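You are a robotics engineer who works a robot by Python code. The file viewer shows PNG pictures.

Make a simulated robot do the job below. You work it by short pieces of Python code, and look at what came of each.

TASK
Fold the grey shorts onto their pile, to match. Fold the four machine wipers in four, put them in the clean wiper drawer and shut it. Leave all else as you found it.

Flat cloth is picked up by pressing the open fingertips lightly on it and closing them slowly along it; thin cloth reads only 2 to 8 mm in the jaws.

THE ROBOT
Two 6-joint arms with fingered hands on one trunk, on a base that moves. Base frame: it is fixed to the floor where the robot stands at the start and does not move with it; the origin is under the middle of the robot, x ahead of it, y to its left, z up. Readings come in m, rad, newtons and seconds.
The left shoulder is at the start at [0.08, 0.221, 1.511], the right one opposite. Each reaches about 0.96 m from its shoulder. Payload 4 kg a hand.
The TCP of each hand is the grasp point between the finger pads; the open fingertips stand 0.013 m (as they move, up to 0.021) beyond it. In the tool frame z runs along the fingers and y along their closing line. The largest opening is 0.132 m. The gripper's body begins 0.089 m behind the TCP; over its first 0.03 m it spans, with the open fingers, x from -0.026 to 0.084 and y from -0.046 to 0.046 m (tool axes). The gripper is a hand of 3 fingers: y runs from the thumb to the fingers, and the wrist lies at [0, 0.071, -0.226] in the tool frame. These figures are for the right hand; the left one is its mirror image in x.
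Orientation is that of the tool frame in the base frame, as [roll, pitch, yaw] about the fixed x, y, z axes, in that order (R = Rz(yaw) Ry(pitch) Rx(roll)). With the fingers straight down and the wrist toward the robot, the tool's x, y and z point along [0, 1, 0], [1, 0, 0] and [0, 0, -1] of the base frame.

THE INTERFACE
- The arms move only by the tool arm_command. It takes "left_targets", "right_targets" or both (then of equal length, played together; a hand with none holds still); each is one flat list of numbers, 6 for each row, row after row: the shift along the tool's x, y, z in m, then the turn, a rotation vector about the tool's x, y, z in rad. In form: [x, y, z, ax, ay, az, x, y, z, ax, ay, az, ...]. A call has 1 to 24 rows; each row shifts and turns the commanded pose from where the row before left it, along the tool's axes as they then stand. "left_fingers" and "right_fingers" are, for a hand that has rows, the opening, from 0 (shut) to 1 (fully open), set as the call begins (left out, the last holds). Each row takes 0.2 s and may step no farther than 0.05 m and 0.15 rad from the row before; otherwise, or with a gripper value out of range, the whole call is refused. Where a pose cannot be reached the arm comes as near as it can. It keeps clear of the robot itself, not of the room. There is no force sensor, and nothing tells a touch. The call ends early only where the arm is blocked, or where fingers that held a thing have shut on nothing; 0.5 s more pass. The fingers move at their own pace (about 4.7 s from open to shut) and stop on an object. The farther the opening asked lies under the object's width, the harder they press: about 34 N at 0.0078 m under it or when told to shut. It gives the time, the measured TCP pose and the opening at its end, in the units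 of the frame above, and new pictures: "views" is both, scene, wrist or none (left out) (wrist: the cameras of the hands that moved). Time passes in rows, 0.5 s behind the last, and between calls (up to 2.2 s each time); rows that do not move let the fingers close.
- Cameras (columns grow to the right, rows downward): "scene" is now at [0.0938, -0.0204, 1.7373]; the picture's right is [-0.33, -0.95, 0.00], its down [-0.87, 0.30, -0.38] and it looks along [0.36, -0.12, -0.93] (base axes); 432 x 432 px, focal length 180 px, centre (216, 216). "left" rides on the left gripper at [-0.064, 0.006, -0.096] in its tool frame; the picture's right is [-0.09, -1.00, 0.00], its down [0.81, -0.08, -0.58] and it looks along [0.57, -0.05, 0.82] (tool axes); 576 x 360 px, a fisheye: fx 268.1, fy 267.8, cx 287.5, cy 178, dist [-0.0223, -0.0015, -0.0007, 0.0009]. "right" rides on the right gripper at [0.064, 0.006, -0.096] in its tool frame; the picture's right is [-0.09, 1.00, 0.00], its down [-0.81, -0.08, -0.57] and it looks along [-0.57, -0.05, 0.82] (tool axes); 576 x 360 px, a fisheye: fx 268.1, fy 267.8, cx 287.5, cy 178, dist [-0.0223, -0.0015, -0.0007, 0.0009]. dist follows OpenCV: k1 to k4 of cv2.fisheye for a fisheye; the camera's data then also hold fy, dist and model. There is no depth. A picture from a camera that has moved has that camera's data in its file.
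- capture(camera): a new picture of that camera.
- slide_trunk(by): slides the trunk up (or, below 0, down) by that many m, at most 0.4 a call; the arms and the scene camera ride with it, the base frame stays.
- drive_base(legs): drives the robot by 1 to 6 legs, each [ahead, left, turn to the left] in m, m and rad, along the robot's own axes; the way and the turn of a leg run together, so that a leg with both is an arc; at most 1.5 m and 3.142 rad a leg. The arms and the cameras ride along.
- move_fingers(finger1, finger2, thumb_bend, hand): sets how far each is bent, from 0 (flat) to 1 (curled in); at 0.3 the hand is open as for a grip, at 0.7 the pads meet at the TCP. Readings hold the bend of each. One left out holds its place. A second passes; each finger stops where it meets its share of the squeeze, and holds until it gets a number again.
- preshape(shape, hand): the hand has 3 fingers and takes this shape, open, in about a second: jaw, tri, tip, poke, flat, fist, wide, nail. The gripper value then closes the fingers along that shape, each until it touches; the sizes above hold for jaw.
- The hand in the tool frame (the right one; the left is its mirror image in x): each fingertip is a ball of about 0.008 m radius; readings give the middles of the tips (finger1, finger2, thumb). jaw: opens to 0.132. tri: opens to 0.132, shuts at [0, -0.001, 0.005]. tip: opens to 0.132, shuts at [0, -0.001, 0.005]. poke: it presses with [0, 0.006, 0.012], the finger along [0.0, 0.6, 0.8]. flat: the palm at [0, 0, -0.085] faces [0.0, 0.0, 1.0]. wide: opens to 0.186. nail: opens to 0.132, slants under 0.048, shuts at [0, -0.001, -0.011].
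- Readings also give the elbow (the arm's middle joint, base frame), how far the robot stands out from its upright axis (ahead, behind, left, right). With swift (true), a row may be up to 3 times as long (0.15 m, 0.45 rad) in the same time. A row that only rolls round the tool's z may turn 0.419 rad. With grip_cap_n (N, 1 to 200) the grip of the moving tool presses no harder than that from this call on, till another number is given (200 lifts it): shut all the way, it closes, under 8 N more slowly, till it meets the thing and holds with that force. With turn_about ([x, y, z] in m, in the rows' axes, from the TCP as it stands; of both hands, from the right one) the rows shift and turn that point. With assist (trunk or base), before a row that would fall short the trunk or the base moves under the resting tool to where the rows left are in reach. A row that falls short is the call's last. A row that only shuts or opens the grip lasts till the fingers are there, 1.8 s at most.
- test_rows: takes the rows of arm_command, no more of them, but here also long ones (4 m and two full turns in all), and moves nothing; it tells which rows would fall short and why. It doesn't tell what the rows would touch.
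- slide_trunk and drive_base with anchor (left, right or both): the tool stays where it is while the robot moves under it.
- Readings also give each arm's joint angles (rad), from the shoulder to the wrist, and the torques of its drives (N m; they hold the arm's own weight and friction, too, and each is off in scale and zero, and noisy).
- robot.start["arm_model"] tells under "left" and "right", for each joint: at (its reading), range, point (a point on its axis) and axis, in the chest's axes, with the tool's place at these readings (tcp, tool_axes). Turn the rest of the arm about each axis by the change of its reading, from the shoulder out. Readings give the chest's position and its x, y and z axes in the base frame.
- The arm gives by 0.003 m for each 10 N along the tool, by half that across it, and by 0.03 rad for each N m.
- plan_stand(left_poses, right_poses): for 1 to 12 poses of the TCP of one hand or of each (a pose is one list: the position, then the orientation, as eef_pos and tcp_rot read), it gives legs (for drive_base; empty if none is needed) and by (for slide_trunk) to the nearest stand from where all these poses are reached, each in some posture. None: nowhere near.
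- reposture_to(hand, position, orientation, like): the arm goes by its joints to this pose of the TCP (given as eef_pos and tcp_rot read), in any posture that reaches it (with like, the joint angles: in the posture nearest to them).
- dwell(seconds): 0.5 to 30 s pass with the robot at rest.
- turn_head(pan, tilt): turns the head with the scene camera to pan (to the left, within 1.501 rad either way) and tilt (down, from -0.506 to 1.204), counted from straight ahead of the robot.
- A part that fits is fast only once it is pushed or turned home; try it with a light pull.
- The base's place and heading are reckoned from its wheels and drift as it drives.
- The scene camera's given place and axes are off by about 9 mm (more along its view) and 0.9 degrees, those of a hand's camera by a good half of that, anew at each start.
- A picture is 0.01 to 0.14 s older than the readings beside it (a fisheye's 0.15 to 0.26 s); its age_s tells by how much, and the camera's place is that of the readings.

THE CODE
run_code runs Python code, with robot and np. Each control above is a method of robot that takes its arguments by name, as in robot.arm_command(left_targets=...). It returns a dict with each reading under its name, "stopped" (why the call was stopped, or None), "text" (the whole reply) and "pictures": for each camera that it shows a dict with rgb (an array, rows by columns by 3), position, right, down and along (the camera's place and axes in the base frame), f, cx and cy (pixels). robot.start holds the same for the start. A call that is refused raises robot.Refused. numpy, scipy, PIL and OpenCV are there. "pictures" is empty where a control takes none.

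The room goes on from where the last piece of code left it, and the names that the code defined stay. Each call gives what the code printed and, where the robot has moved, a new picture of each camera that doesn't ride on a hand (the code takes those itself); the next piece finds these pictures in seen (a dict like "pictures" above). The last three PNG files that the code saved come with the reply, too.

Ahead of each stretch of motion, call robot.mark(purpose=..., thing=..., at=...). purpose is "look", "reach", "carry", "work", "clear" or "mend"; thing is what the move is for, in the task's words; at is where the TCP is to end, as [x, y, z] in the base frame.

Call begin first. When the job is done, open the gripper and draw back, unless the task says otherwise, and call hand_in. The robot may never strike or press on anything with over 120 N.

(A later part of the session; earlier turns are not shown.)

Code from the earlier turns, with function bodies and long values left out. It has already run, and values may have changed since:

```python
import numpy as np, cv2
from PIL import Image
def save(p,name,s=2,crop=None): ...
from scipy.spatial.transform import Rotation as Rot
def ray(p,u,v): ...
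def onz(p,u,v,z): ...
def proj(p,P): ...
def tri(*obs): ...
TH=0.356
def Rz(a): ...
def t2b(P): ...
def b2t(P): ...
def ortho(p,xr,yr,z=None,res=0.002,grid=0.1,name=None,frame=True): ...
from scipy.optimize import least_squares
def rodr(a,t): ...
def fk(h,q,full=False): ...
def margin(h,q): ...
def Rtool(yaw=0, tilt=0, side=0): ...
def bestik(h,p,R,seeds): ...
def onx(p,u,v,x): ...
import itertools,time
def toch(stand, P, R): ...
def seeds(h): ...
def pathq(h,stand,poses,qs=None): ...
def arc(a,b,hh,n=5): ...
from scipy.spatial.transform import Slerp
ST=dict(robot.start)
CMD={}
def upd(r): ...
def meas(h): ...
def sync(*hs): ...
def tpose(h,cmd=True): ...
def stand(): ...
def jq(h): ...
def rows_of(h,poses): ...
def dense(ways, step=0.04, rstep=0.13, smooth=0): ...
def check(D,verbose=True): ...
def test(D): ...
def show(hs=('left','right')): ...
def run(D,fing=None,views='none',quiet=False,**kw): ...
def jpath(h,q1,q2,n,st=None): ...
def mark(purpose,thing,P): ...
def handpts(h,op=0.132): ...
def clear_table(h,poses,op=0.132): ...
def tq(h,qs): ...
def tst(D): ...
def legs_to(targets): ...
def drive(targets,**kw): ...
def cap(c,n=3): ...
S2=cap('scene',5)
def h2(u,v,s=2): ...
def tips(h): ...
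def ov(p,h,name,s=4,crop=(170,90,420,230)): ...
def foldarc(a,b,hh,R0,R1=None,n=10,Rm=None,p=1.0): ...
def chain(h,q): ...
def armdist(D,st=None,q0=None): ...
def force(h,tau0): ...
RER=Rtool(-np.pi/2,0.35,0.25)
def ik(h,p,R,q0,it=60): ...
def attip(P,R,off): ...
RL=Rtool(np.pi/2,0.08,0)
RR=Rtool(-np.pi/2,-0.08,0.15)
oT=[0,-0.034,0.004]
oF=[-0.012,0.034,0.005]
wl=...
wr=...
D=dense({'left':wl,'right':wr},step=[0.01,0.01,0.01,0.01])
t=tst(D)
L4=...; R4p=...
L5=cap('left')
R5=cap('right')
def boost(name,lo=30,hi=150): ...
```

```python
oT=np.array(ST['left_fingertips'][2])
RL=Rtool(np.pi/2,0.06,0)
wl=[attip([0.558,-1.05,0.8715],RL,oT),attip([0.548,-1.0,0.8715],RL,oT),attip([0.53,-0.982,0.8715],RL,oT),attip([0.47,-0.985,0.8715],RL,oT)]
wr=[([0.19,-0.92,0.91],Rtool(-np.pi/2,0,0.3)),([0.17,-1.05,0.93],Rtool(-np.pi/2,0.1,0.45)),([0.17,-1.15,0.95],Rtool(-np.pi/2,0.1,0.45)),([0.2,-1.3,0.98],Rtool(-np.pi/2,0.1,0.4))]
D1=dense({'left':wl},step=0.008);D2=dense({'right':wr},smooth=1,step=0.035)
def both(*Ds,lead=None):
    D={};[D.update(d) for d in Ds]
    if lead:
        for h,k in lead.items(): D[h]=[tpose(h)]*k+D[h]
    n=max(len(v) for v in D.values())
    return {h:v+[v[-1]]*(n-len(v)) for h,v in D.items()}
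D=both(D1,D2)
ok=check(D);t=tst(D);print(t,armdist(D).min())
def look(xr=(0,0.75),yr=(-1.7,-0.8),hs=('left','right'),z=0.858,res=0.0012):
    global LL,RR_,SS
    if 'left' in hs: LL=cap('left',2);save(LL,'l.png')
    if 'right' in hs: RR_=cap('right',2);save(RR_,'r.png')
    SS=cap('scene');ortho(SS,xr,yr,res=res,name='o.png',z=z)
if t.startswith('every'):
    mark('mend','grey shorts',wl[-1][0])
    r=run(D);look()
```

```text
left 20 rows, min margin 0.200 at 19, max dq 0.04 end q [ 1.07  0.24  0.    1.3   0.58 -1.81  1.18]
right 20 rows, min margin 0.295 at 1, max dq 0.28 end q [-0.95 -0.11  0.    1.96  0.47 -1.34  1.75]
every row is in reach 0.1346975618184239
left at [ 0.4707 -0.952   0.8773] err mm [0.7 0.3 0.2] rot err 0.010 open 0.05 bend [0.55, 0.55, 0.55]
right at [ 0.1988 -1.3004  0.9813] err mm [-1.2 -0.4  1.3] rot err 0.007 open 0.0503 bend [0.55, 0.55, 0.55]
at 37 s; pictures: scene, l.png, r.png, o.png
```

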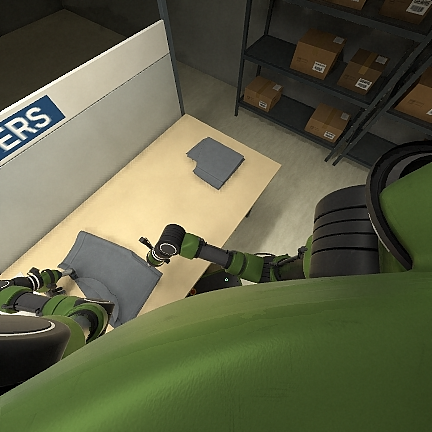

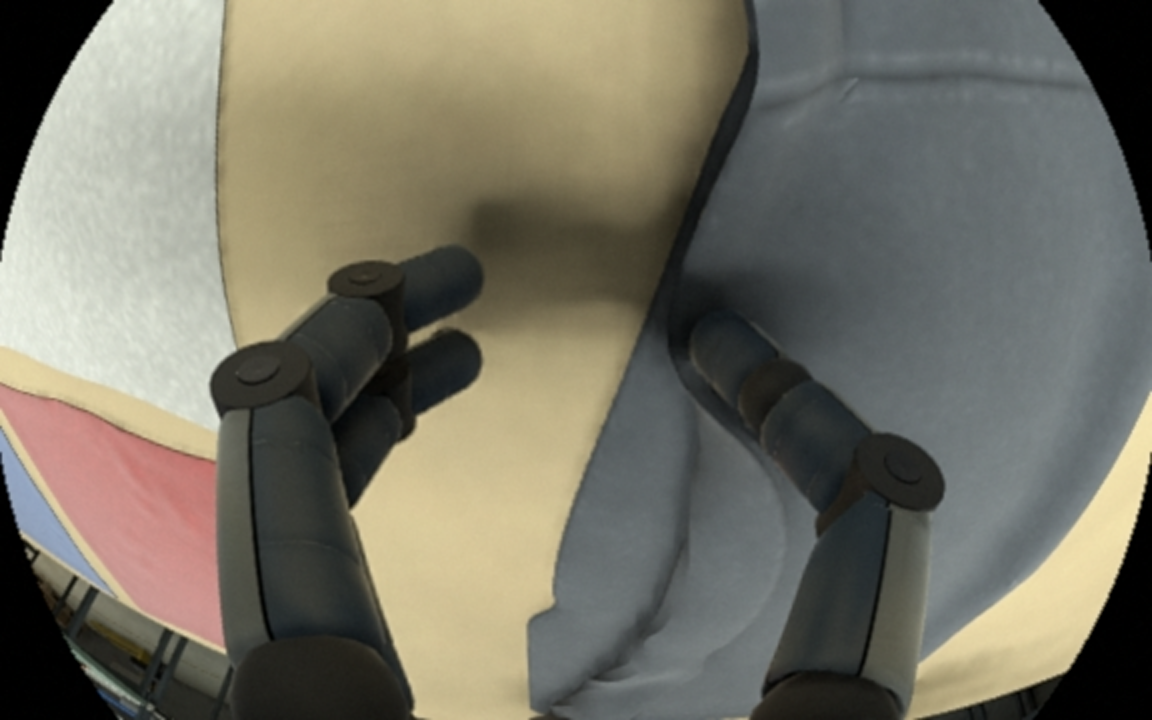

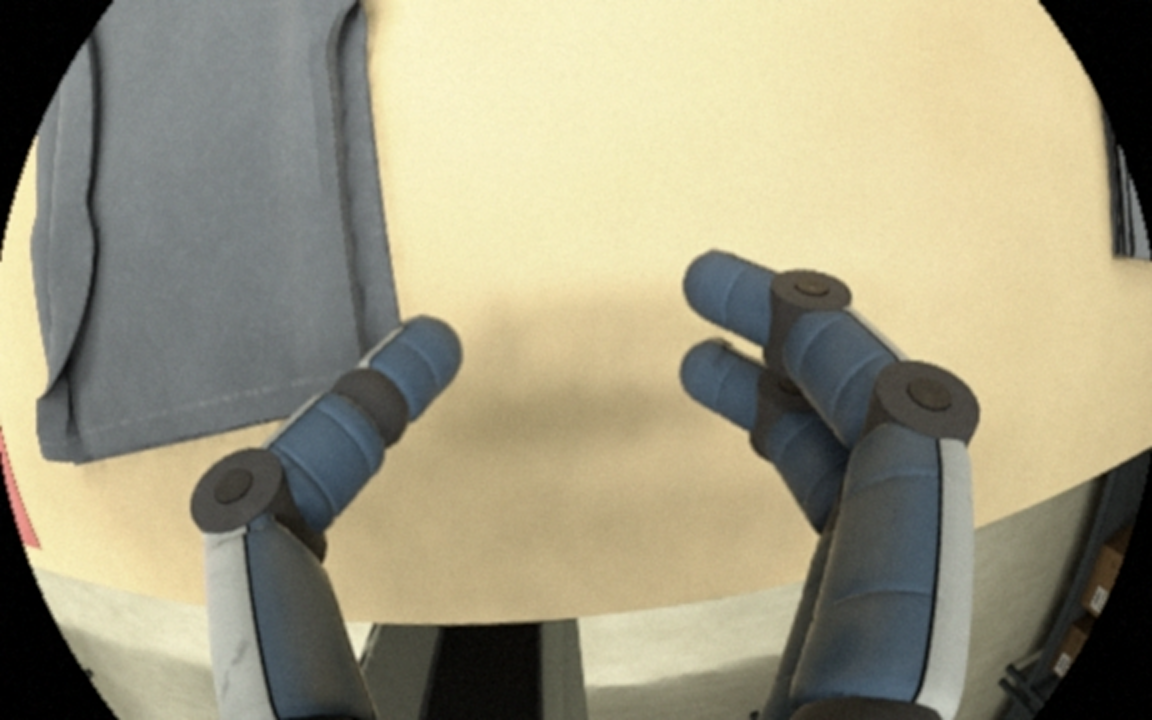

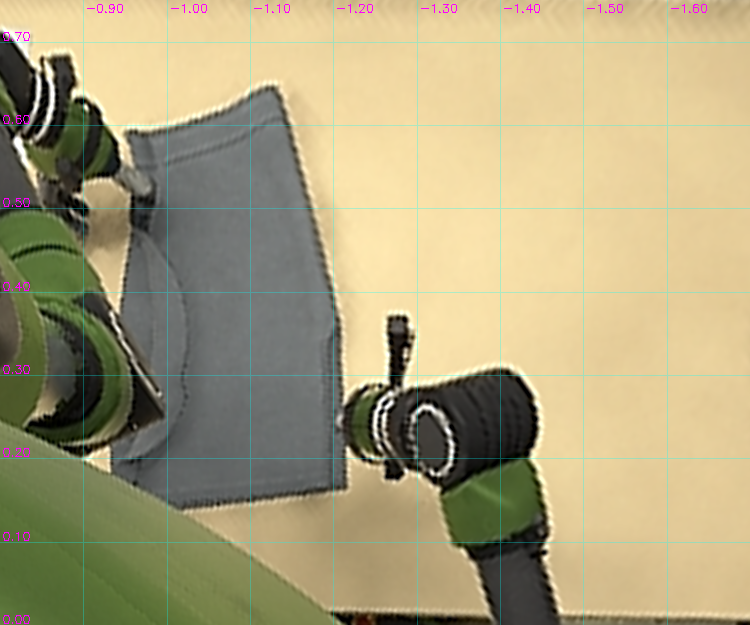

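```python
print(ST['time_s'],stand());show()
LL=cap('left',2)
ortho(LL,(0.1,0.65),(-1.25,-0.8),res=0.0007,name='ol.png',z=0.862,grid=0.05);boost('ol.png',20,190)
print(b2t(tips('left')))
```

```text
37.2 (np.float64(-0.142679854981248), np.float64(-1.2312749729376171), -0.621, 1.5109)
left at [ 0.4707 -0.952   0.8773] err mm [0.7 0.3 0.2] rot err 0.010 open 0.05 bend [0.55, 0.55, 0.55]
right at [ 0.1988 -1.3004  0.9813] err mm [-1.2 -0.4  1.3] rot err 0.007 open 0.0503 bend [0.55, 0.55, 0.55]
[[ 0.4828 -0.9185  0.8744]
 [ 0.4582 -0.9192  0.874 ]
 [ 0.4705 -0.9854  0.8715]]
at 37 s; pictures: ol.png
```

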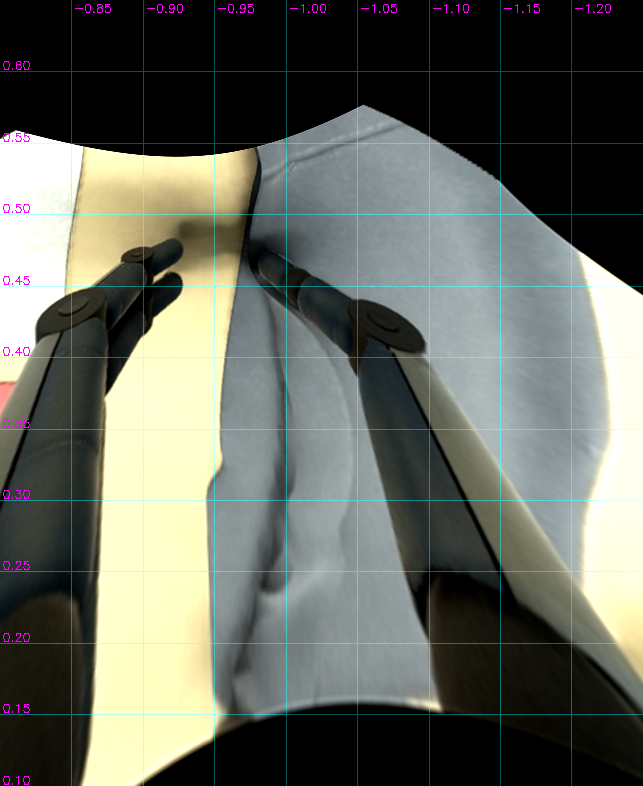

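```python
sync()
oT=np.array(ST['left_fingertips'][2])
wl=[attip([0.41,-0.985,0.8725],Rtool(np.pi/2+0.1,0.12,-0.12),oT),attip([0.33,-0.978,0.8725],Rtool(np.pi/2+0.2,0.18,-0.25),oT)]
wl2=[attip([0.25,-0.965,0.8725],Rtool(np.pi/2+0.3,0.22,-0.35),oT),attip([0.18,-0.95,0.8725],Rtool(np.pi/2+0.35,0.25,-0.42),oT)]
print(Rtool(np.pi/2,0,-0.3)[:,2])
Da=dense({'left':wl+wl2},step=0.012,smooth=1);check(Da);print(tst(Da),armdist(Da).min())
D=dense({'left':wl},step=0.012,smooth=1)
ok=check(D);t=tst(D);print(t)
if ok and t.startswith('every'):
    mark('mend','grey shorts',wl[-1][0])
    r=run(D);look(hs=('left',));print(b2t(tips('left')))
```

```text
[ 0.2955 -0.     -0.9553]
left 26 rows, min margin -0.063 at 25, max dq 0.07 end q [ 1.87 -0.58  0.    2.04  0.51 -1.72  0.32]
left hand would fall short: row 22, 23, 24 (row 22: joint 1 at its end (1 is at the shoulder); short by 0.004 m and 0.0 rad; no clear posture reaches the last pose from h 0.11938504849951104
left 13 rows, min margin 0.211 at 0, max dq 0.06 end q [ 1.3  -0.29  0.    1.88  0.56 -1.65  1.01]
every row is in reach
left at [ 0.3231 -0.9456  0.8818] err mm [ 0.1  0.5 -0.2] rot err 0.009 open 0.05 bend [0.55, 0.55, 0.55]
[[ 0.3295 -0.9107  0.8856]
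 [ 0.306  -0.9148  0.8794]
 [ 0.3299 -0.9775  0.8724]]
at 41 s; pictures: scene, l.png, o.png
```

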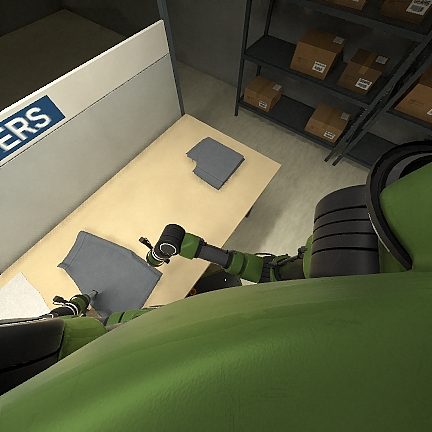

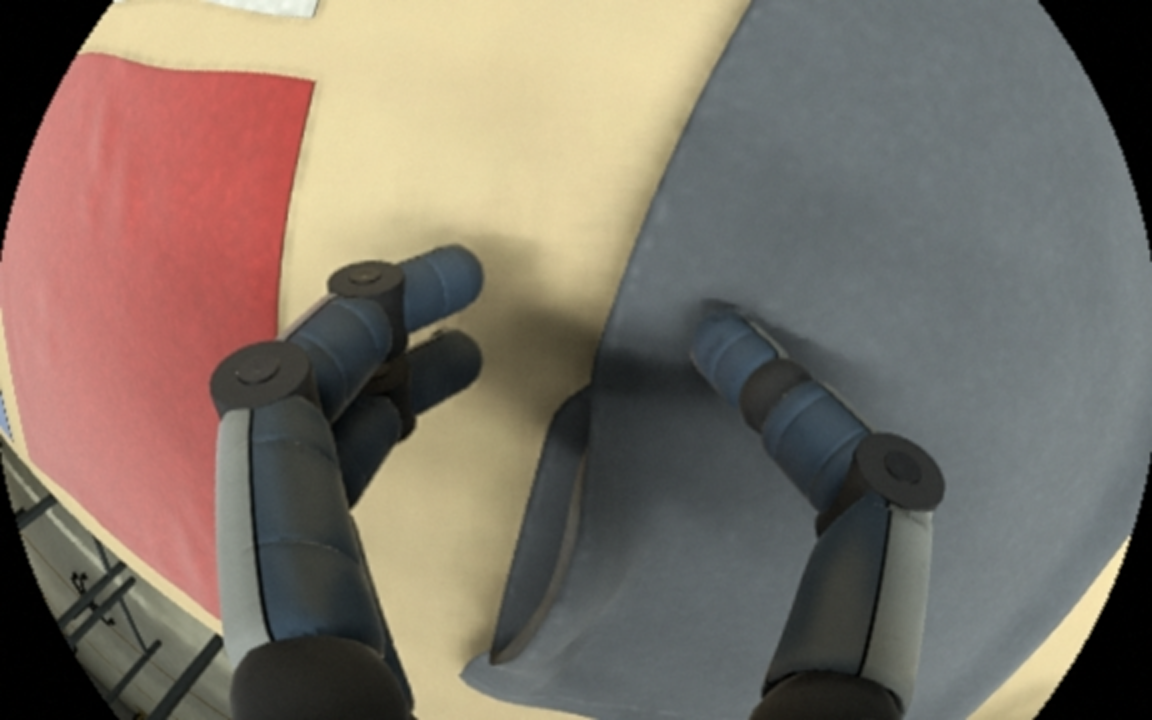

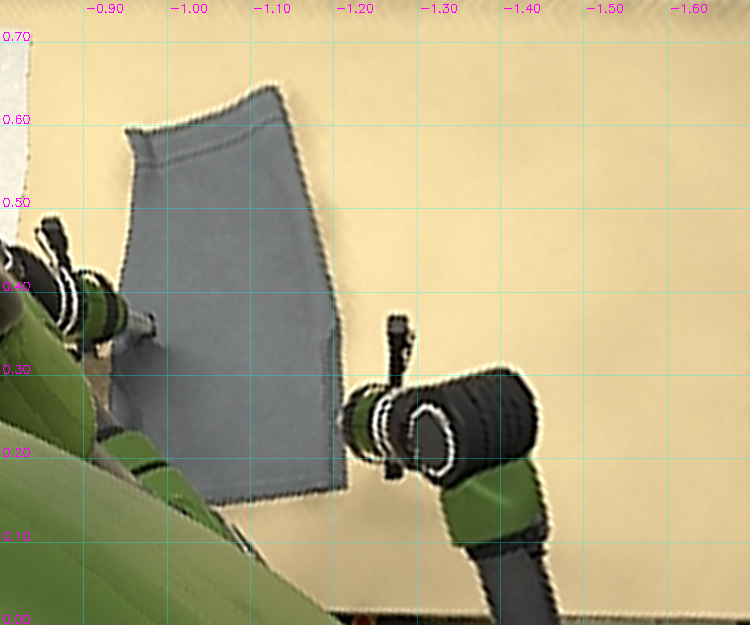

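```python
ZT=0.85
def h7(u,v): return (100+(u+0.5)/7-0.5,105+(v+0.5)/7-0.5)
pairs=[([0.607,-1.459,0.853],h7(214,602)),([0.1287,-1.5675,0.853],h7(777,820)),([0.134,-1.2878,0.853],h7(529,1132)),([0.1353,-1.218,0.853],h7(462,1220)),([0.323,-1.2558,0.853],h7(297,1010)),([0.5488,-1.259,0.853],h7(78,831)),([0.214,-2.0139,0.883],h7(1008,360))]
def corr(p,x):
    q=dict(p);B=np.array([p['right'],p['down'],p['along']]).T
    B2=B@Rot.from_rotvec(x[:3]).as_matrix();q['right'],q['down'],q['along']=B2.T;q['position']=p['position']+B@x[3:];return q
def resid(x):
    q=corr(S2,x);return np.r_[np.concatenate([proj(q,t2b(P))-uv for P,uv in pairs])/0.5,x[:3]/0.012,x[3:]/0.007]
XS=least_squares(resid,np.zeros(6)).x;print(XS,resid(XS)*0.5)
_cap=cap
def cap(c,n=3):
    p=_cap(c,n);return corr(p,XS) if c=='scene' else p
SS=cap('scene',4);ortho(SS,(0,0.75),(-2.2,-0.8),res=0.0012,name='o.png',z=0.856,grid=0.05)
ortho(SS,(0.1,0.6),(-2.15,-1.65),res=0.0007,name='op.png',z=0.882,grid=0.05)
```

```text
[ 0.0054  0.0081 -0.0017  0.0016 -0.0029  0.0025] [ 0.5479 -0.0682  0.3181  0.3543  0.2578 -0.0107 -0.1964 -0.0863 -0.2862
 -0.0455 -0.1229  0.0111 -0.4795 -0.2529  0.2259  0.3376 -0.0728  0.1135
 -0.2084  0.1799]
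at 41 s; pictures: o.png, op.png
```

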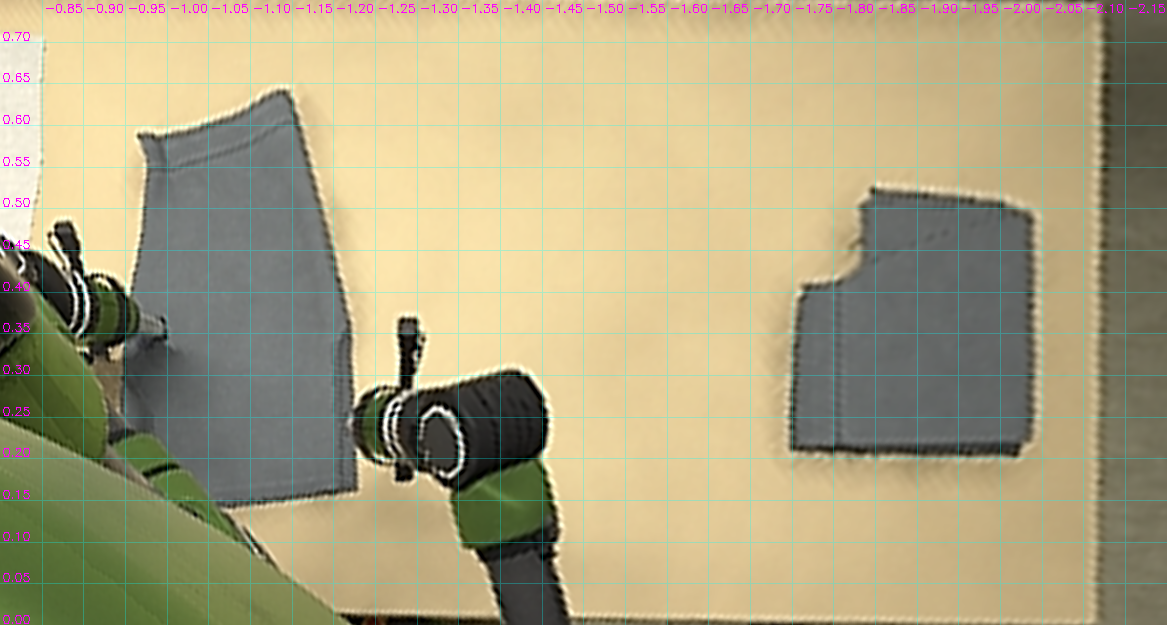

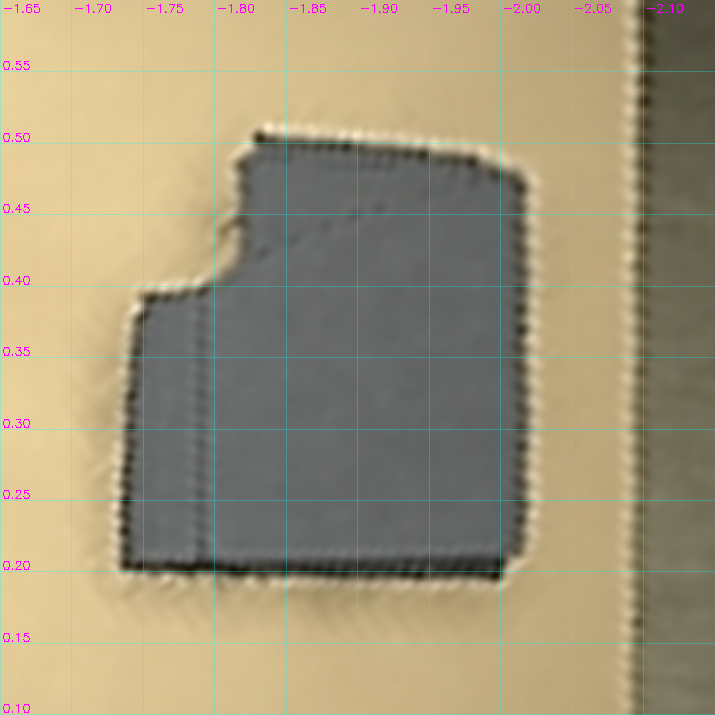

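```python
SEED={'left':np.array([0.2,0.3,0,1.2,0,-1.3,2.5]),'right':np.array([-0.3,0.3,0,1.2,0,-1.3,-2.5])}
def pairq(st,PL,PR,seed=SEED):
    q={};
    for h,ps in(('left',PL),('right',PR)):
        q[h],e=ik(h,*toch(st,*ps),seed[h],40)
        if e>1.5e-3: return None
    a,b=chain('left',q['left']),chain('right',q['right'])
    return min(margin(h,q[h]) for h in q),np.linalg.norm(a[:,None]-b[None],axis=2).min(),q
d2r=np.pi/180
t0=time.time();res=[]
for hd in [-0.2,0,0.2,0.4]:
  for sy in [-1.45,-1.38,-1.31,-1.24]:
    for sx in [-0.05,-0.1]:
      for cz in [1.34,1.42]:
        for yl,yr in [(185,197),(178,200)]:
          st=(sx,sy,hd,cz)
          o=pairq(st,([0.566,-1.012,0.868],Rtool(yl*d2r,0,0.06)),([0.589,-1.128,0.868],Rtool(yr*d2r,0,-0.06)))
          if o: res.append((round(o[0],2),round(o[1],3),st,yl,yr,o[2]['left'].round(2),o[2]['right'].round(2)))
res.sort(key=lambda a:-a[0])
for r in res[:12]: print(r)
print(Rtool(np.pi,0,0.1)[:,2],time.time()-t0)
```

```text
(np.float64(0.39), np.float64(0.118), (-0.05, -1.45, 0.4, 1.42), 178, 200, array([-0.03,  0.66,  0.  ,  0.86,  0.38, -0.92,  2.61]), array([-0.43,  0.75,  0.  ,  0.69, -0.36, -0.82, -2.48]))
(np.float64(0.32), np.float64(0.118), (-0.1, -1.45, 0.4, 1.34), 178, 200, array([-0.05,  0.83,  0.  ,  0.78,  0.34, -0.99,  2.69]), array([-0.37,  0.87,  0.  ,  0.7 , -0.28, -0.93, -2.6 ]))
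(np.float64(0.29), np.float64(0.118), (-0.05, -1.45, 0.2, 1.34), 178, 200, array([ 0.21,  0.51,  0.  ,  1.34,  0.34, -1.24,  2.71]), array([-0.62,  0.94,  0.  ,  0.56, -0.33, -0.88, -2.52]))
(np.float64(0.29), np.float64(0.118), (-0.05, -1.45, 0.4, 1.34), 178, 200, array([-0.03,  0.65,  0.  ,  1.12,  0.33, -1.14,  2.71]), array([-0.43,  0.72,  0.  ,  0.99, -0.3 , -1.07, -2.58]))
(np.float64(0.27), np.float64(0.118), (-0.1, -1.38, 0.4, 1.42), 178, 200, array([-0.16,  0.79,  0.  ,  0.61,  0.32, -0.77,  2.73]), array([-0.29,  0.69,  0.  ,  0.8 , -0.24, -0.83, -2.68]))
(np.float64(0.23), np.float64(0.118), (-0.05, -1.38, 0.2, 1.42), 178, 200, array([ 0.09,  0.42,  0.  ,  1.25,  0.29, -1.04,  2.77]), array([-0.54,  0.74,  0.  ,  0.72, -0.28, -0.81, -2.6 ]))
(np.float64(0.23), np.float64(0.118), (-0.05, -1.38, 0.4, 1.42), 178, 200, array([-0.14,  0.57,  0.  ,  1.01,  0.29, -0.94,  2.77]), array([-0.35,  0.54,  0.  ,  1.06, -0.26, -0.95, -2.64]))
(np.float64(0.22), np.float64(0.118), (-0.05, -1.45, 0.4, 1.42), 185, 197, array([-0.04,  0.64,  0.  ,  0.9 ,  0.29, -0.89,  2.78]), array([-0.44,  0.76,  0.  ,  0.68, -0.4 , -0.84, -2.4 ]))
(np.float64(0.19), np.float64(0.118), (-0.05, -1.38, 0, 1.34), 178, 200, array([ 0.34,  0.34,  0.  ,  1.61,  0.29, -1.32,  2.81]), array([-0.72,  0.91,  0.  ,  0.62, -0.25, -0.88, -2.65]))
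(np.float64(0.17), np.float64(0.118), (-0.1, -1.38, 0.4, 1.34), 178, 200, array([-0.16,  0.74,  0.  ,  0.94,  0.26, -1.03,  2.83]), array([-0.29,  0.67,  0.  ,  1.07, -0.2 , -1.07, -2.74]))
(np.float64(0.16), np.float64(0.118), (-0.05, -1.45, 0.2, 1.34), 185, 197, array([ 0.2 ,  0.5 ,  0.  ,  1.36,  0.26, -1.21,  2.85]), array([-0.62,  0.95,  0.  ,  0.55, -0.37, -0.89, -2.45]))
(np.float64(0.16), np.float64(0.118), (-0.05, -1.38, 0.2, 1.34), 178, 200, array([ 0.09,  0.45,  0.  ,  1.45,  0.26, -1.25,  2.84]), array([-0.54,  0.7 ,  0.  ,  1.01, -0.23, -1.06, -2.68]))
[-0.     -0.0998 -0.995 ] 1.4011435508728027
at 41 s; pictures: none, as the robot has not moved
```

```python
SB=(-0.08,-1.45,0.4,1.39)
pickL=([0.566,-1.012,0.868],Rtool(178*d2r,0,0.06));pickR=([0.589,-1.128,0.868],Rtool(200*d2r,0,-0.06))
print(pairq(SB,pickL,pickR))
print('apex',pairq(SB,([0.40,-1.04,1.05],Rtool(182*d2r,-0.3,0.08)),([0.42,-1.155,1.05],Rtool(196*d2r,-0.3,-0.08))))
res=[]
for hd in [0,0.2,0.4]:
  for sy in [-1.6,-1.52,-1.45,-1.38]:
    for sx in [-0.2,-0.27,-0.34]:
        st=(sx,sy,hd,1.39)
        o=pairq(st,([0.125,-1.06,0.89],Rtool(183*d2r,-0.5,0.1)),([0.137,-1.175,0.89],Rtool(190*d2r,-0.5,-0.1)))
        o2=pairq(st,([0.30,-0.99,0.875],Rtool(183*d2r)),([0.335,-1.19,0.875],Rtool(190*d2r)))
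        if o and o2: res.append((round(min(o[0],o2[0]),2),round(o[0],2),round(o2[0],2),round(o[1],3),st,o[2]['left'].round(2),o[2]['right'].round(2)))
res.sort(key=lambda a:-a[0])
for r in res[:8]: print(r)
res=[]
for hd in [-1.4,-1.2,-1.0,-0.8]:
  for sy in [-1.75,-1.65,-1.55,-1.45]:
    for sx in [-0.1,-0.17,-0.25]:
        st=(sx,sy,hd,1.39)
        os=[pairq(st,([0.45,y,z],Rtool(90*d2r,tl)),([0.24,y,z],Rtool(90*d2r,tl))) for y,z,tl in((-1.985,0.905,0),(-1.76,1.14,-0.4))]
        if all(os): res.append((round(min(o[0] for o in os),2),[round(o[1],3) for o in os],st,os[0][2]['left'].round(2),os[0][2]['right'].round(2)))
res.sort(key=lambda a:-a[0])
for r in res[:8]: print(r)
```

```text
(np.float64(0.36711184792327956), np.float64(0.11826144644317933), {'left': array([-0.0428,  0.7661,  0.    ,  0.7549,  0.3729, -0.9126,  2.6349]), 'right': array([-0.3965,  0.8344,  0.    ,  0.6267, -0.3269, -0.826 , -2.5286])})
apex (np.float64(0.14692664041457215), np.float64(0.11676622538510774), {'left': array([ 0.0859,  0.2486,  0.    ,  2.0769,  0.4406, -1.4112,  2.855 ]), 'right': array([-0.6883,  0.3858,  0.    ,  1.8655, -0.6071, -1.4271, -2.4954])})
(np.float64(0.55), np.float64(0.68), np.float64(0.55), np.float64(0.102), (-0.2, -1.6, 0.4, 1.39), array([ 0.69, -0.05,  0.  ,  1.85,  1.08, -1.25,  2.05]), array([-1.15,  0.46,  0.  ,  1.16, -1.17, -1.33, -1.63]))
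(np.float64(0.46), np.float64(0.49), np.float64(0.46), np.float64(0.098), (-0.2, -1.52, 0.2, 1.39), array([ 0.91, -0.3 ,  0.  ,  2.07,  1.1 , -1.26,  2.03]), array([-1.27,  0.31,  0.  ,  1.39, -1.14, -1.29, -1.74]))
(np.float64(0.42), np.float64(0.54), np.float64(0.42), np.float64(0.116), (-0.2, -1.52, 0.4, 1.39), array([ 0.56, -0.24,  0.  ,  2.02,  1.04, -1.14,  2.11]), array([-1.14,  0.23,  0.  ,  1.51, -1.15, -1.37, -1.74]))
(np.float64(0.4), np.float64(0.65), np.float64(0.4), np.float64(0.116), (-0.27, -1.52, 0.4, 1.39), array([ 0.39, -0.12,  0.  ,  1.91,  0.94, -1.  ,  2.23]), array([-0.99,  0.25,  0.  ,  1.48, -1.11, -1.23, -1.8 ]))
(np.float64(0.35), np.float64(0.35), np.float64(0.39), np.float64(0.086), (-0.2, -1.45, 0, 1.39), array([ 1.19, -0.5 ,  0.  ,  2.21,  1.14, -1.3 ,  1.93]), array([-1.36,  0.2 ,  0.  ,  1.55, -1.09, -1.22, -1.83]))
(np.float64(0.33), np.float64(0.42), np.float64(0.33), np.float64(0.116), (-0.27, -1.45, 0, 1.39), array([ 0.91, -0.4 ,  0.  ,  2.15,  1.03, -1.07,  2.11]), array([-1.22,  0.25,  0.  ,  1.48, -1.05, -1.08, -1.89]))
(np.float64(0.33), np.float64(0.37), np.float64(0.33), np.float64(0.116), (-0.2, -1.45, 0.2, 1.39), array([ 0.76, -0.47,  0.  ,  2.19,  1.06, -1.11,  2.05]), array([-1.25,  0.12,  0.  ,  1.64, -1.12, -1.3 , -1.81]))
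(np.float64(0.29), np.float64(0.43), np.float64(0.29), np.float64(0.116), (-0.2, -1.45, 0.4, 1.39), array([ 0.39, -0.39,  0.  ,  2.14,  0.97, -0.98,  2.18]), array([-1.14,  0.04,  0.  ,  1.74, -1.14, -1.39, -1.79]))
(np.float64(0.18), [np.float64(0.171), np.float64(0.096)], (-0.1, -1.45, -1.4, 1.39), array([ 0.48,  0.43,  0.  ,  1.44,  0.41, -1.3 ,  2.5 ]), array([-0.83,  0.83,  0.  ,  0.74, -0.61, -1.22, -2.03]))
(np.float64(0.16), [np.float64(0.163), np.float64(0.133)], (-0.17, -1.45, -1.2, 1.39), array([ 0.32,  0.67,  0.  ,  1.04,  0.46, -1.17,  2.39]), array([-0.71,  0.95,  0.  ,  0.52, -0.66, -1.18, -1.89]))
(np.float64(0.11), [np.float64(0.176), np.float64(0.137)], (-0.1, -1.45, -1.2, 1.39), array([ 0.22,  0.53,  0.  ,  1.27,  0.39, -1.22,  2.53]), array([-0.66,  0.65,  0.  ,  1.07, -0.6 , -1.36, -2.09]))
(np.float64(0.1), [np.float64(0.17), np.float64(0.165)], (-0.17, -1.45, -1.0, 1.39), array([ 0.08,  0.84,  0.  ,  0.72,  0.47, -1.03,  2.36]), array([-0.53,  0.71,  0.  ,  0.96, -0.63, -1.36, -2.  ]))
(np.float64(0.06), [np.float64(0.139), np.float64(0.038)], (-0.17, -1.55, -1.4, 1.39), array([ 0.71,  0.37,  0.  ,  1.54,  0.52, -1.44,  2.32]), array([-1.02,  0.94,  0.  ,  0.54, -0.68, -1.26, -1.81]))
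(np.float64(0.06), [np.float64(0.14), np.float64(0.118)], (-0.25, -1.55, -1.0, 1.39), array([ 0.28,  0.75,  0.  ,  0.89,  0.54, -1.19,  2.21]), array([-0.73,  0.9 ,  0.  ,  0.61, -0.68, -1.35, -1.75]))
(np.float64(0.05), [np.float64(0.179), np.float64(0.176)], (-0.1, -1.45, -1.0, 1.39), array([-0.01,  0.67,  0.  ,  1.03,  0.39, -1.12,  2.52]), array([-0.48,  0.51,  0.  ,  1.31, -0.59, -1.45, -2.13]))
(np.float64(0.04), [np.float64(0.155), np.float64(0.035)], (-0.1, -1.55, -1.4, 1.39), array([ 0.61,  0.23,  0.  ,  1.73,  0.47, -1.44,  2.43]), array([-0.97,  0.64,  0.  ,  1.1 , -0.63, -1.43, -2.01]))
at 41 s; pictures: none, as the robot has not moved
```

```python
sync()
pre=pairq(SB,([0.545,-0.995,0.965],Rtool(178*d2r,0,0.06)),([0.575,-1.16,0.965],Rtool(200*d2r,0,-0.06)));print(pre)
oT=np.array(ST['left_fingertips'][2])
wl=[attip([0.27,-0.962,0.873],Rtool(np.pi/2+0.3,0.22,-0.35),oT),attip([0.245,-0.935,0.875],Rtool(np.pi/2+0.3,0.22,-0.35),oT),attip([0.27,-0.925,0.93],Rtool(np.pi/2+0.35,0.22,-0.35),oT)]
D1=dense({'left':wl},step=[0.014,0.012,0.03])
q=jq('left')
for P,R in D1['left']: q,e=ik('left',*toch(stand(),P,R),q)
print(q,e)
qm=(q+pre[2]['left'])/2;qm[3]+=0.25
wl2=jpath('left',q,qm,6)+jpath('left',qm,pre[2]['left'],6)
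sv=CMD['left'];CMD['left']=(t2b(D1['left'][-1][0]),Rz(TH)@D1['left'][-1][1]);D1b=dense({'left':wl2},smooth=1,step=0.046,rstep=0.14);CMD['left']=sv
D1={'left':D1['left']+D1b['left']}
qr=jq('right');qm=np.array([-0.35,0.2,0,1.75,0,-1.3,-0.2])
D2=dense({'right':jpath('right',qr,qm,10)+jpath('right',qm,pre[2]['right'],10)},smooth=1,step=0.046,rstep=0.14)
print(len(D1['left']),len(D2['right']))
def stretch(ps,n):
    Ps=np.array([p for p,_ in ps]);s=np.arange(len(ps));sl=Slerp(s,Rot.from_matrix([r for _,r in ps]))
    return [(np.array([np.interp(t,s,Ps[:,k]) for k in range(3)]),sl(t).as_matrix()) for t in np.linspace(0,s[-1],n)]
n=max(len(D1['left']),len(D2['right']))
D={'left':stretch(D1['left'],n),'right':stretch(D2['right'],n)}
ok=check(D);t=tst(D);print(t,armdist(D).round(2))
print(clear_table('right',D['right'],0.05).round(2),clear_table('left',D['left'],0.05).round(2))
```

```text
(np.float64(0.2796435736826761), np.float64(0.16775310292833528), {'left': array([-0.0049,  0.7152,  0.    ,  1.1307,  0.3348, -1.2307,  2.7223]), 'right': array([-0.376 ,  0.6918,  0.    ,  1.1731, -0.2416, -1.2086, -2.684 ])})
[ 1.6263 -0.3937  0.      2.1118  0.5724 -1.7735  0.8571] 7.128926377081219e-07
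32 32
left 32 rows, min margin 0.162 at 8, max dq 0.15 end q [-0.    0.72  0.    1.13  0.33 -1.23  2.72]
right 32 rows, min margin 0.318 at 31, max dq 0.15 end q [-0.38  0.69  0.    1.17 -0.24 -1.21 -2.68]
every row is in reach [0.24 0.24 0.24 0.24 0.24 0.24 0.25 0.26 0.27 0.28 0.29 0.3  0.35 0.38
 0.4  0.42 0.43 0.44 0.44 0.44 0.44 0.44 0.43 0.41 0.38 0.35 0.32 0.29
 0.26 0.23 0.2  0.17]
[0.11 0.12 0.12 0.13 0.14 0.15 0.17 0.18 0.19 0.2  0.21 0.22 0.22 0.22
 0.22 0.22 0.22 0.21 0.21 0.21 0.2  0.2  0.2  0.2  0.2  0.2  0.2  0.2
 0.2  0.21 0.21 0.22] [0.01 0.01 0.   0.   0.   0.   0.01 0.01 0.01 0.02 0.04 0.06 0.07 0.08
 0.09 0.11 0.12 0.14 0.15 0.17 0.18 0.18 0.18 0.18 0.18 0.19 0.19 0.2
 0.2  0.21 0.22 0.22]
at 41 s; pictures: scene
```

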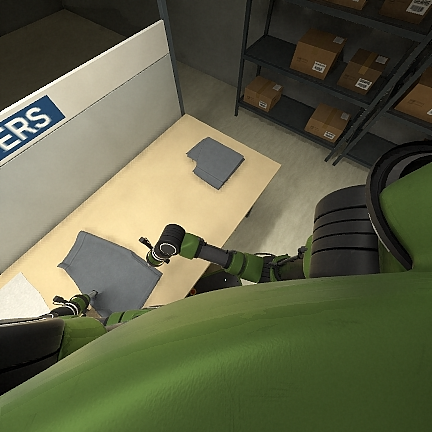

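```python
mark('mend','grey shorts',wl[-1][0])
r=run({h:D[h][:10] for h in D},quiet=True)
if not r.get('bad'):
    mark('reach','grey shorts',[0.545,-0.995,0.965])
    r=run({h:D[h][10:] for h in D})
if not r.get('bad'):
    upd(robot.turn_head(pan=0.3,tilt=1.1))
    r=drive([(-0.16,-1.40,0.2),SB[:3]])
    upd(robot.slide_trunk(by=SB[3]-stand()[3]));sync();show();print(stand())
    look(xr=(0,0.75),yr=(-1.5,-0.7),res=0.001)
```

```text
left at [ 0.572  -1.5273  1.0855] err mm [ 0.2 -0.9 -0.4] rot err 0.005 open 0.05 bend [0.55, 0.55, 0.55]
right at [ 0.4483 -1.6384  1.0858] err mm [ 1.6 -0.2 -0.1] rot err 0.007 open 0.0503 bend [0.55, 0.55, 0.55]
stopped None stand [-0.081 -1.457  0.406  1.511]
left at [ 0.5419 -0.9964  0.9661] err mm [0. 0. 0.] rot err 0.000 open 0.05 bend [0.55, 0.55, 0.55]
right at [ 0.5717 -1.1599  0.966 ] err mm [0. 0. 0.] rot err 0.000 open 0.0503 bend [0.55, 0.55, 0.55]
(np.float64(-0.08130980360208323), np.float64(-1.4570186257691389), 0.406, 1.3898)
at 57 s; pictures: scene, l.png, r.png, o.png
```

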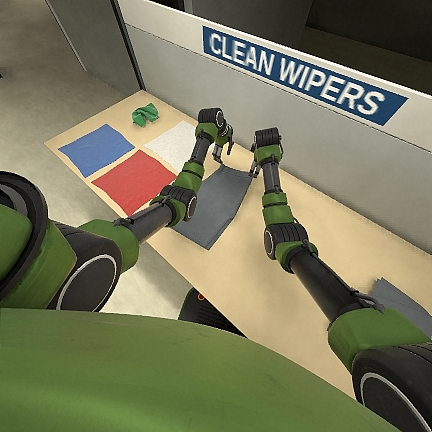

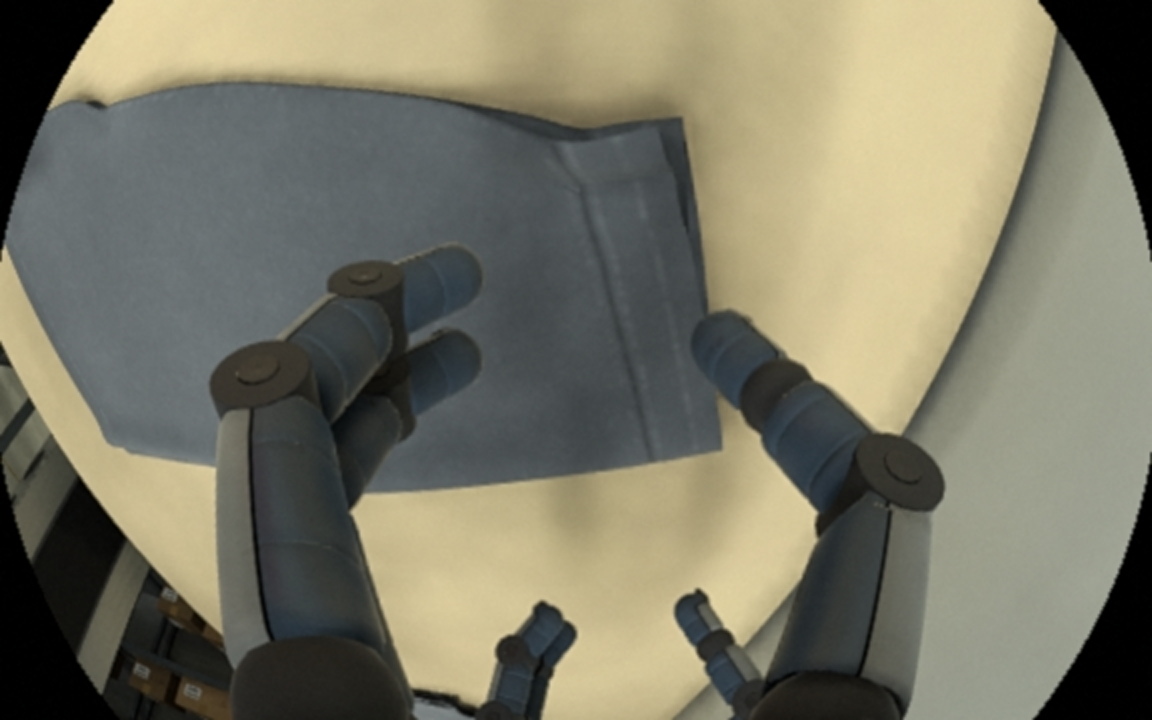

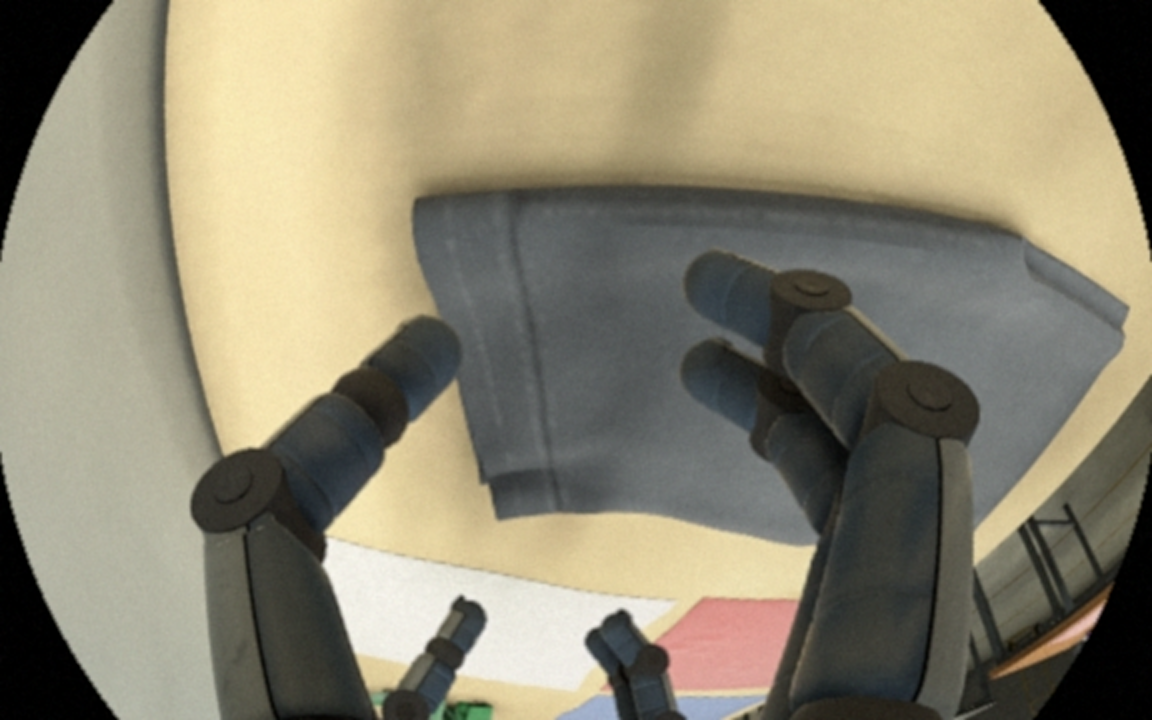

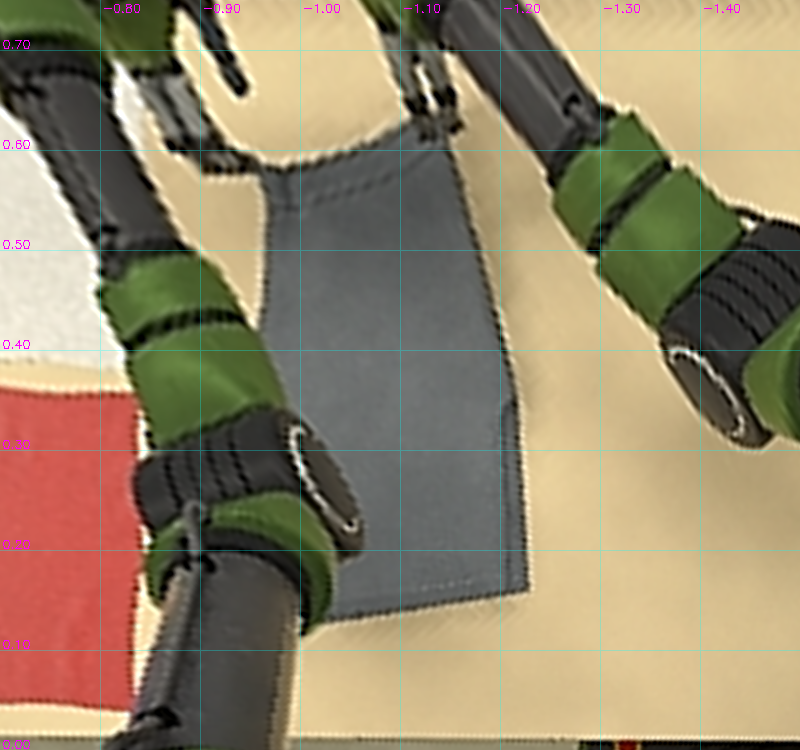

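```python
for n,a,b in [('A top',(658,126),(498,518)),('B',(721,450),(415,201)),('crotch',(112,444),(1023,238))]:
    X,e=tri((LL,*h2(*a)),(RR_,*h2(*b)));print(n,b2t(X),np.round(e,4))
print('A bottom',b2t(onz(LL,*h2(682,118),0.854)),'hem in',b2t(onz(RR_,*h2(1128,308),0.853)))
a=ortho(LL,(0.1,0.7),(-1.3,-0.85),res=0.0008,name='ol.png',z=0.859,grid=0.05)
a=ortho(RR_,(0.1,0.7),(-1.3,-0.85),res=0.0008,name='or.png',z=0.859,grid=0.05)
Image.fromarray(np.hstack([np.array(Image.open('ol.png')),np.array(Image.open('or.png'))])).save('o2.png')
pL=np.array([0.548,-1.008,0.868]);pR=np.array([0.582,-1.122,0.868])
RpL=Rtool(180*d2r,0.02,0.03);RpR=Rtool(200*d2r,0.02,-0.03)
for eL,eR,tl in [([0.135,-1.055,0.89],[0.147,-1.172,0.89],-0.3),([0.33,-1.055,0.89],[0.34,-1.172,0.89],-0.6)]:
  Dall=dense({'left':[(pL,RpL)]+foldarc(pL,eL,0.15,RpL,Rtool(183*d2r,tl,0.12)),'right':[(pR,RpR)]+foldarc(pR,eR,0.15,RpR,Rtool(192*d2r,tl,-0.12))},smooth=1)
  check(Dall);print(tst(Dall),armdist(Dall).round(3))
```

```text
A top [ 0.5663 -0.9669  0.8854] [0.0008 0.0008]
B [ 0.6309 -1.1384  0.8682] [0.0007 0.0007]
crotch [ 0.2249 -1.197   0.8337] [0.0519 0.0519]
A bottom [ 0.5813 -0.9695  0.854 ] hem in [ 0.1542 -1.223   0.853 ]
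left 18 rows, min margin 0.135 at 14, max dq 0.20 end q [ 0.7  -0.46  0.    2.27  0.91 -1.37  2.14]
right 18 rows, min margin 0.352 at 14, max dq 0.25 end q [-1.31  0.08  0.    1.79 -0.98 -1.59 -1.78]
left hand would fall short: row 17, 18 (row 17: the arm would meet the robot's body; short by 0.011 m and 0.0 rad; the last pose is in reach with the trunk moved by -0.1  [0.149 0.132 0.119 0.119 0.119 0.119 0.118 0.118 0.118 0.118 0.118 0.118
 0.118 0.118 0.118 0.118 0.118 0.108]
left 14 rows, min margin 0.194 at 7, max dq 0.19 end q [ 0.25 -0.21  0.    1.95  1.02 -0.82  2.19]
right 14 rows, min margin 0.370 at 0, max dq 0.24 end q [-0.95  0.05  0.    1.68 -1.19 -1.13 -1.79]
every row is in reach [0.149 0.132 0.119 0.119 0.119 0.118 0.118 0.118 0.117 0.117 0.117 0.117
 0.117 0.117]
at 57 s; pictures: scene, ol.png, or.png, o2.png
```

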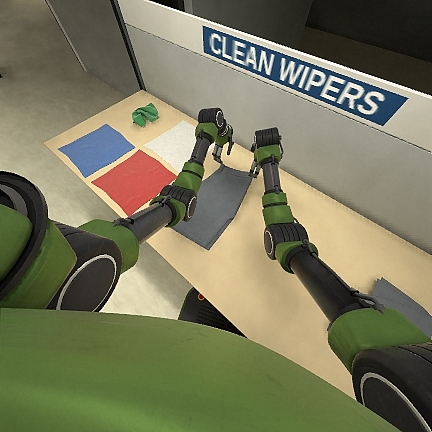

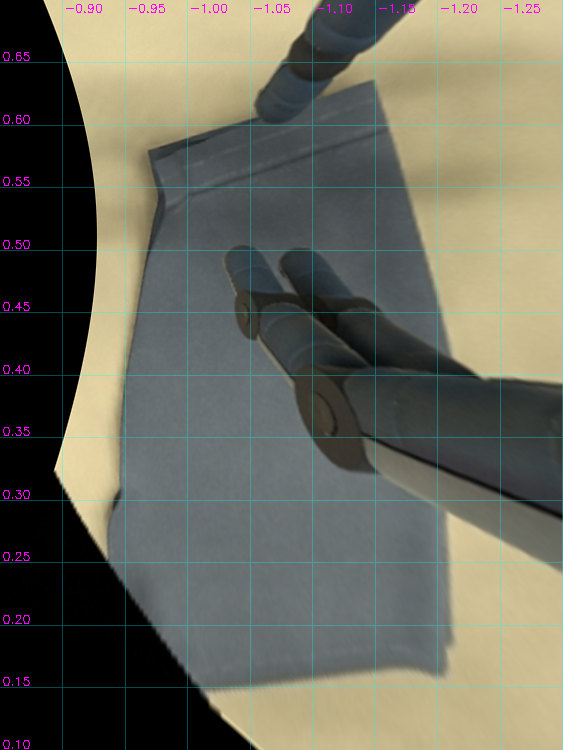

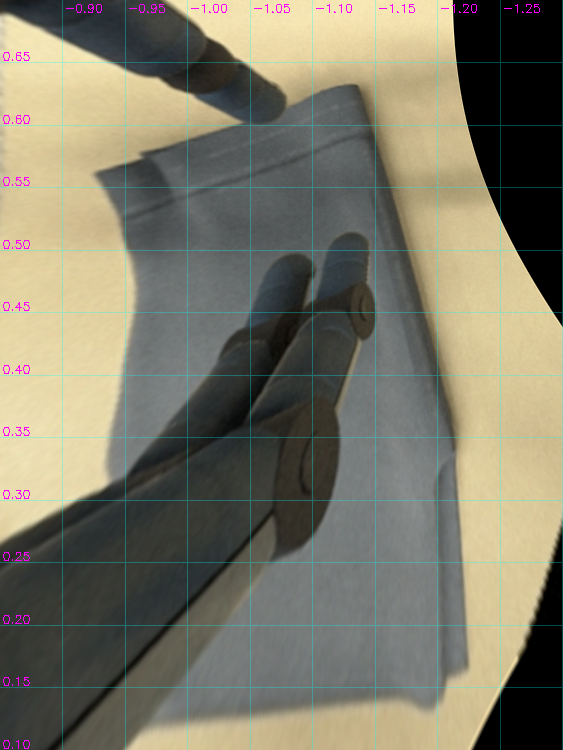

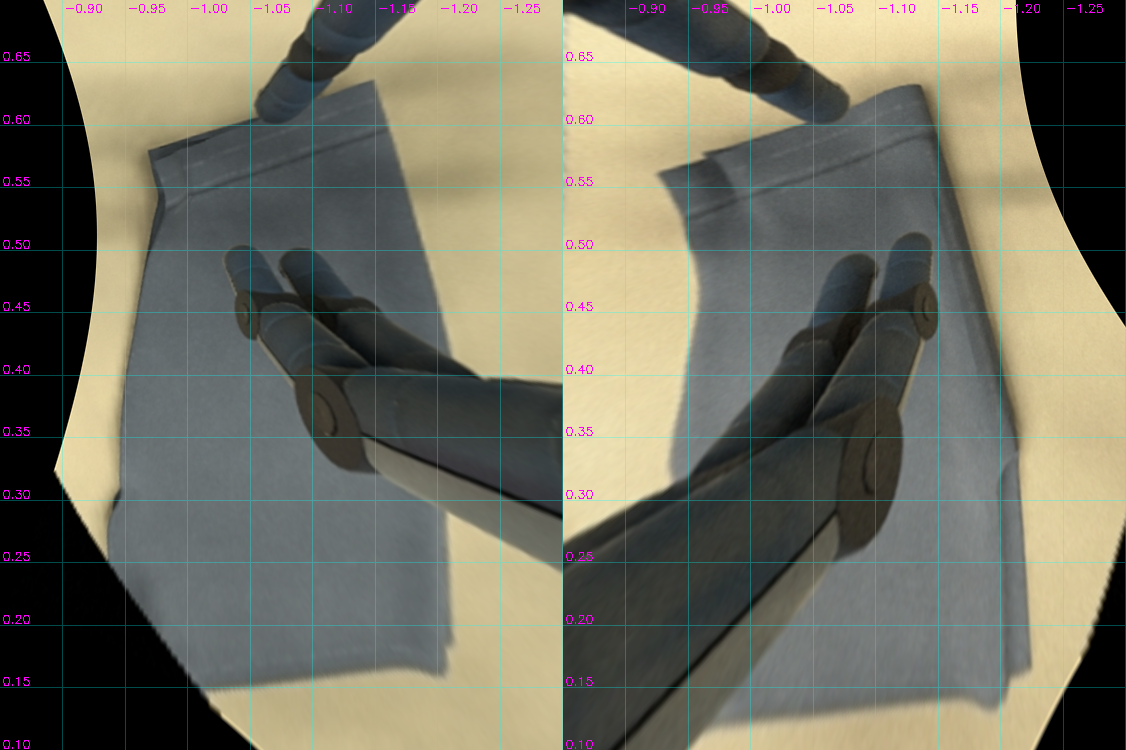

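```python
sync()
pL=np.array([0.548,-1.007,0.8655]);pR=np.array([0.586,-1.122,0.8655])
RpL=Rtool(183*d2r,0.02,0.02);RpR=Rtool(199*d2r,0.02,-0.02)
up=np.array([0,0,1.])
D=dense({'left':[(pL+0.02*up,RpL),(pL,RpL)],'right':[(pR+0.02*up,RpR),(pR,RpR)]},step=[0.025,0.006])
ok=check(D);t=tst(D);print(t)
def hold(hs,n): return {h:[tpose(h)]*n for h in hs}
if ok and t.startswith('every'):
    mark('reach','grey shorts',pL)
    r=run(D,fing={'left':0.046,'right':0.046})
    errs={h:(tpose(h,False)[0]-tpose(h)[0])[2] for h in D}
    if all(0.0012<e<0.006 for e in errs.values()):
        mark('work','grey shorts',pL)
        r=run(hold(D,9),fing={'left':0,'right':0})
    LL=cap('left',1);RR_=cap('right',1);save(LL,'l.png');save(RR_,'r.png')
```

```text
left 8 rows, min margin 0.226 at 3, max dq 0.08 end q [-0.05  0.71  0.    0.85  0.26 -0.93  2.76]
right 8 rows, min margin 0.296 at 7, max dq 0.23 end q [-0.42  0.98  0.    0.33 -0.43 -0.74 -2.41]
every row is in reach
left at [ 0.5485 -1.0066  0.8682] err mm [0.5 0.4 2.7] rot err 0.009 open 0.0456 bend [0.56, 0.56, 0.56]
right at [ 0.5871 -1.1206  0.8671] err mm [1.1 1.4 1.6] rot err 0.003 open 0.0459 bend [0.56, 0.56, 0.56]
left at [ 0.5494 -1.0077  0.8681] err mm [ 1.4 -0.7  2.6] rot err 0.009 open 0.0068 bend [0.72, 0.72, 0.64]
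right at [ 0.5864 -1.1194  0.8673] err mm [0.4 2.6 1.8] rot err 0.004 open 0.0129 bend [0.66, 0.67, 0.84]
at 64 s; pictures: scene, l.png, r.png
```

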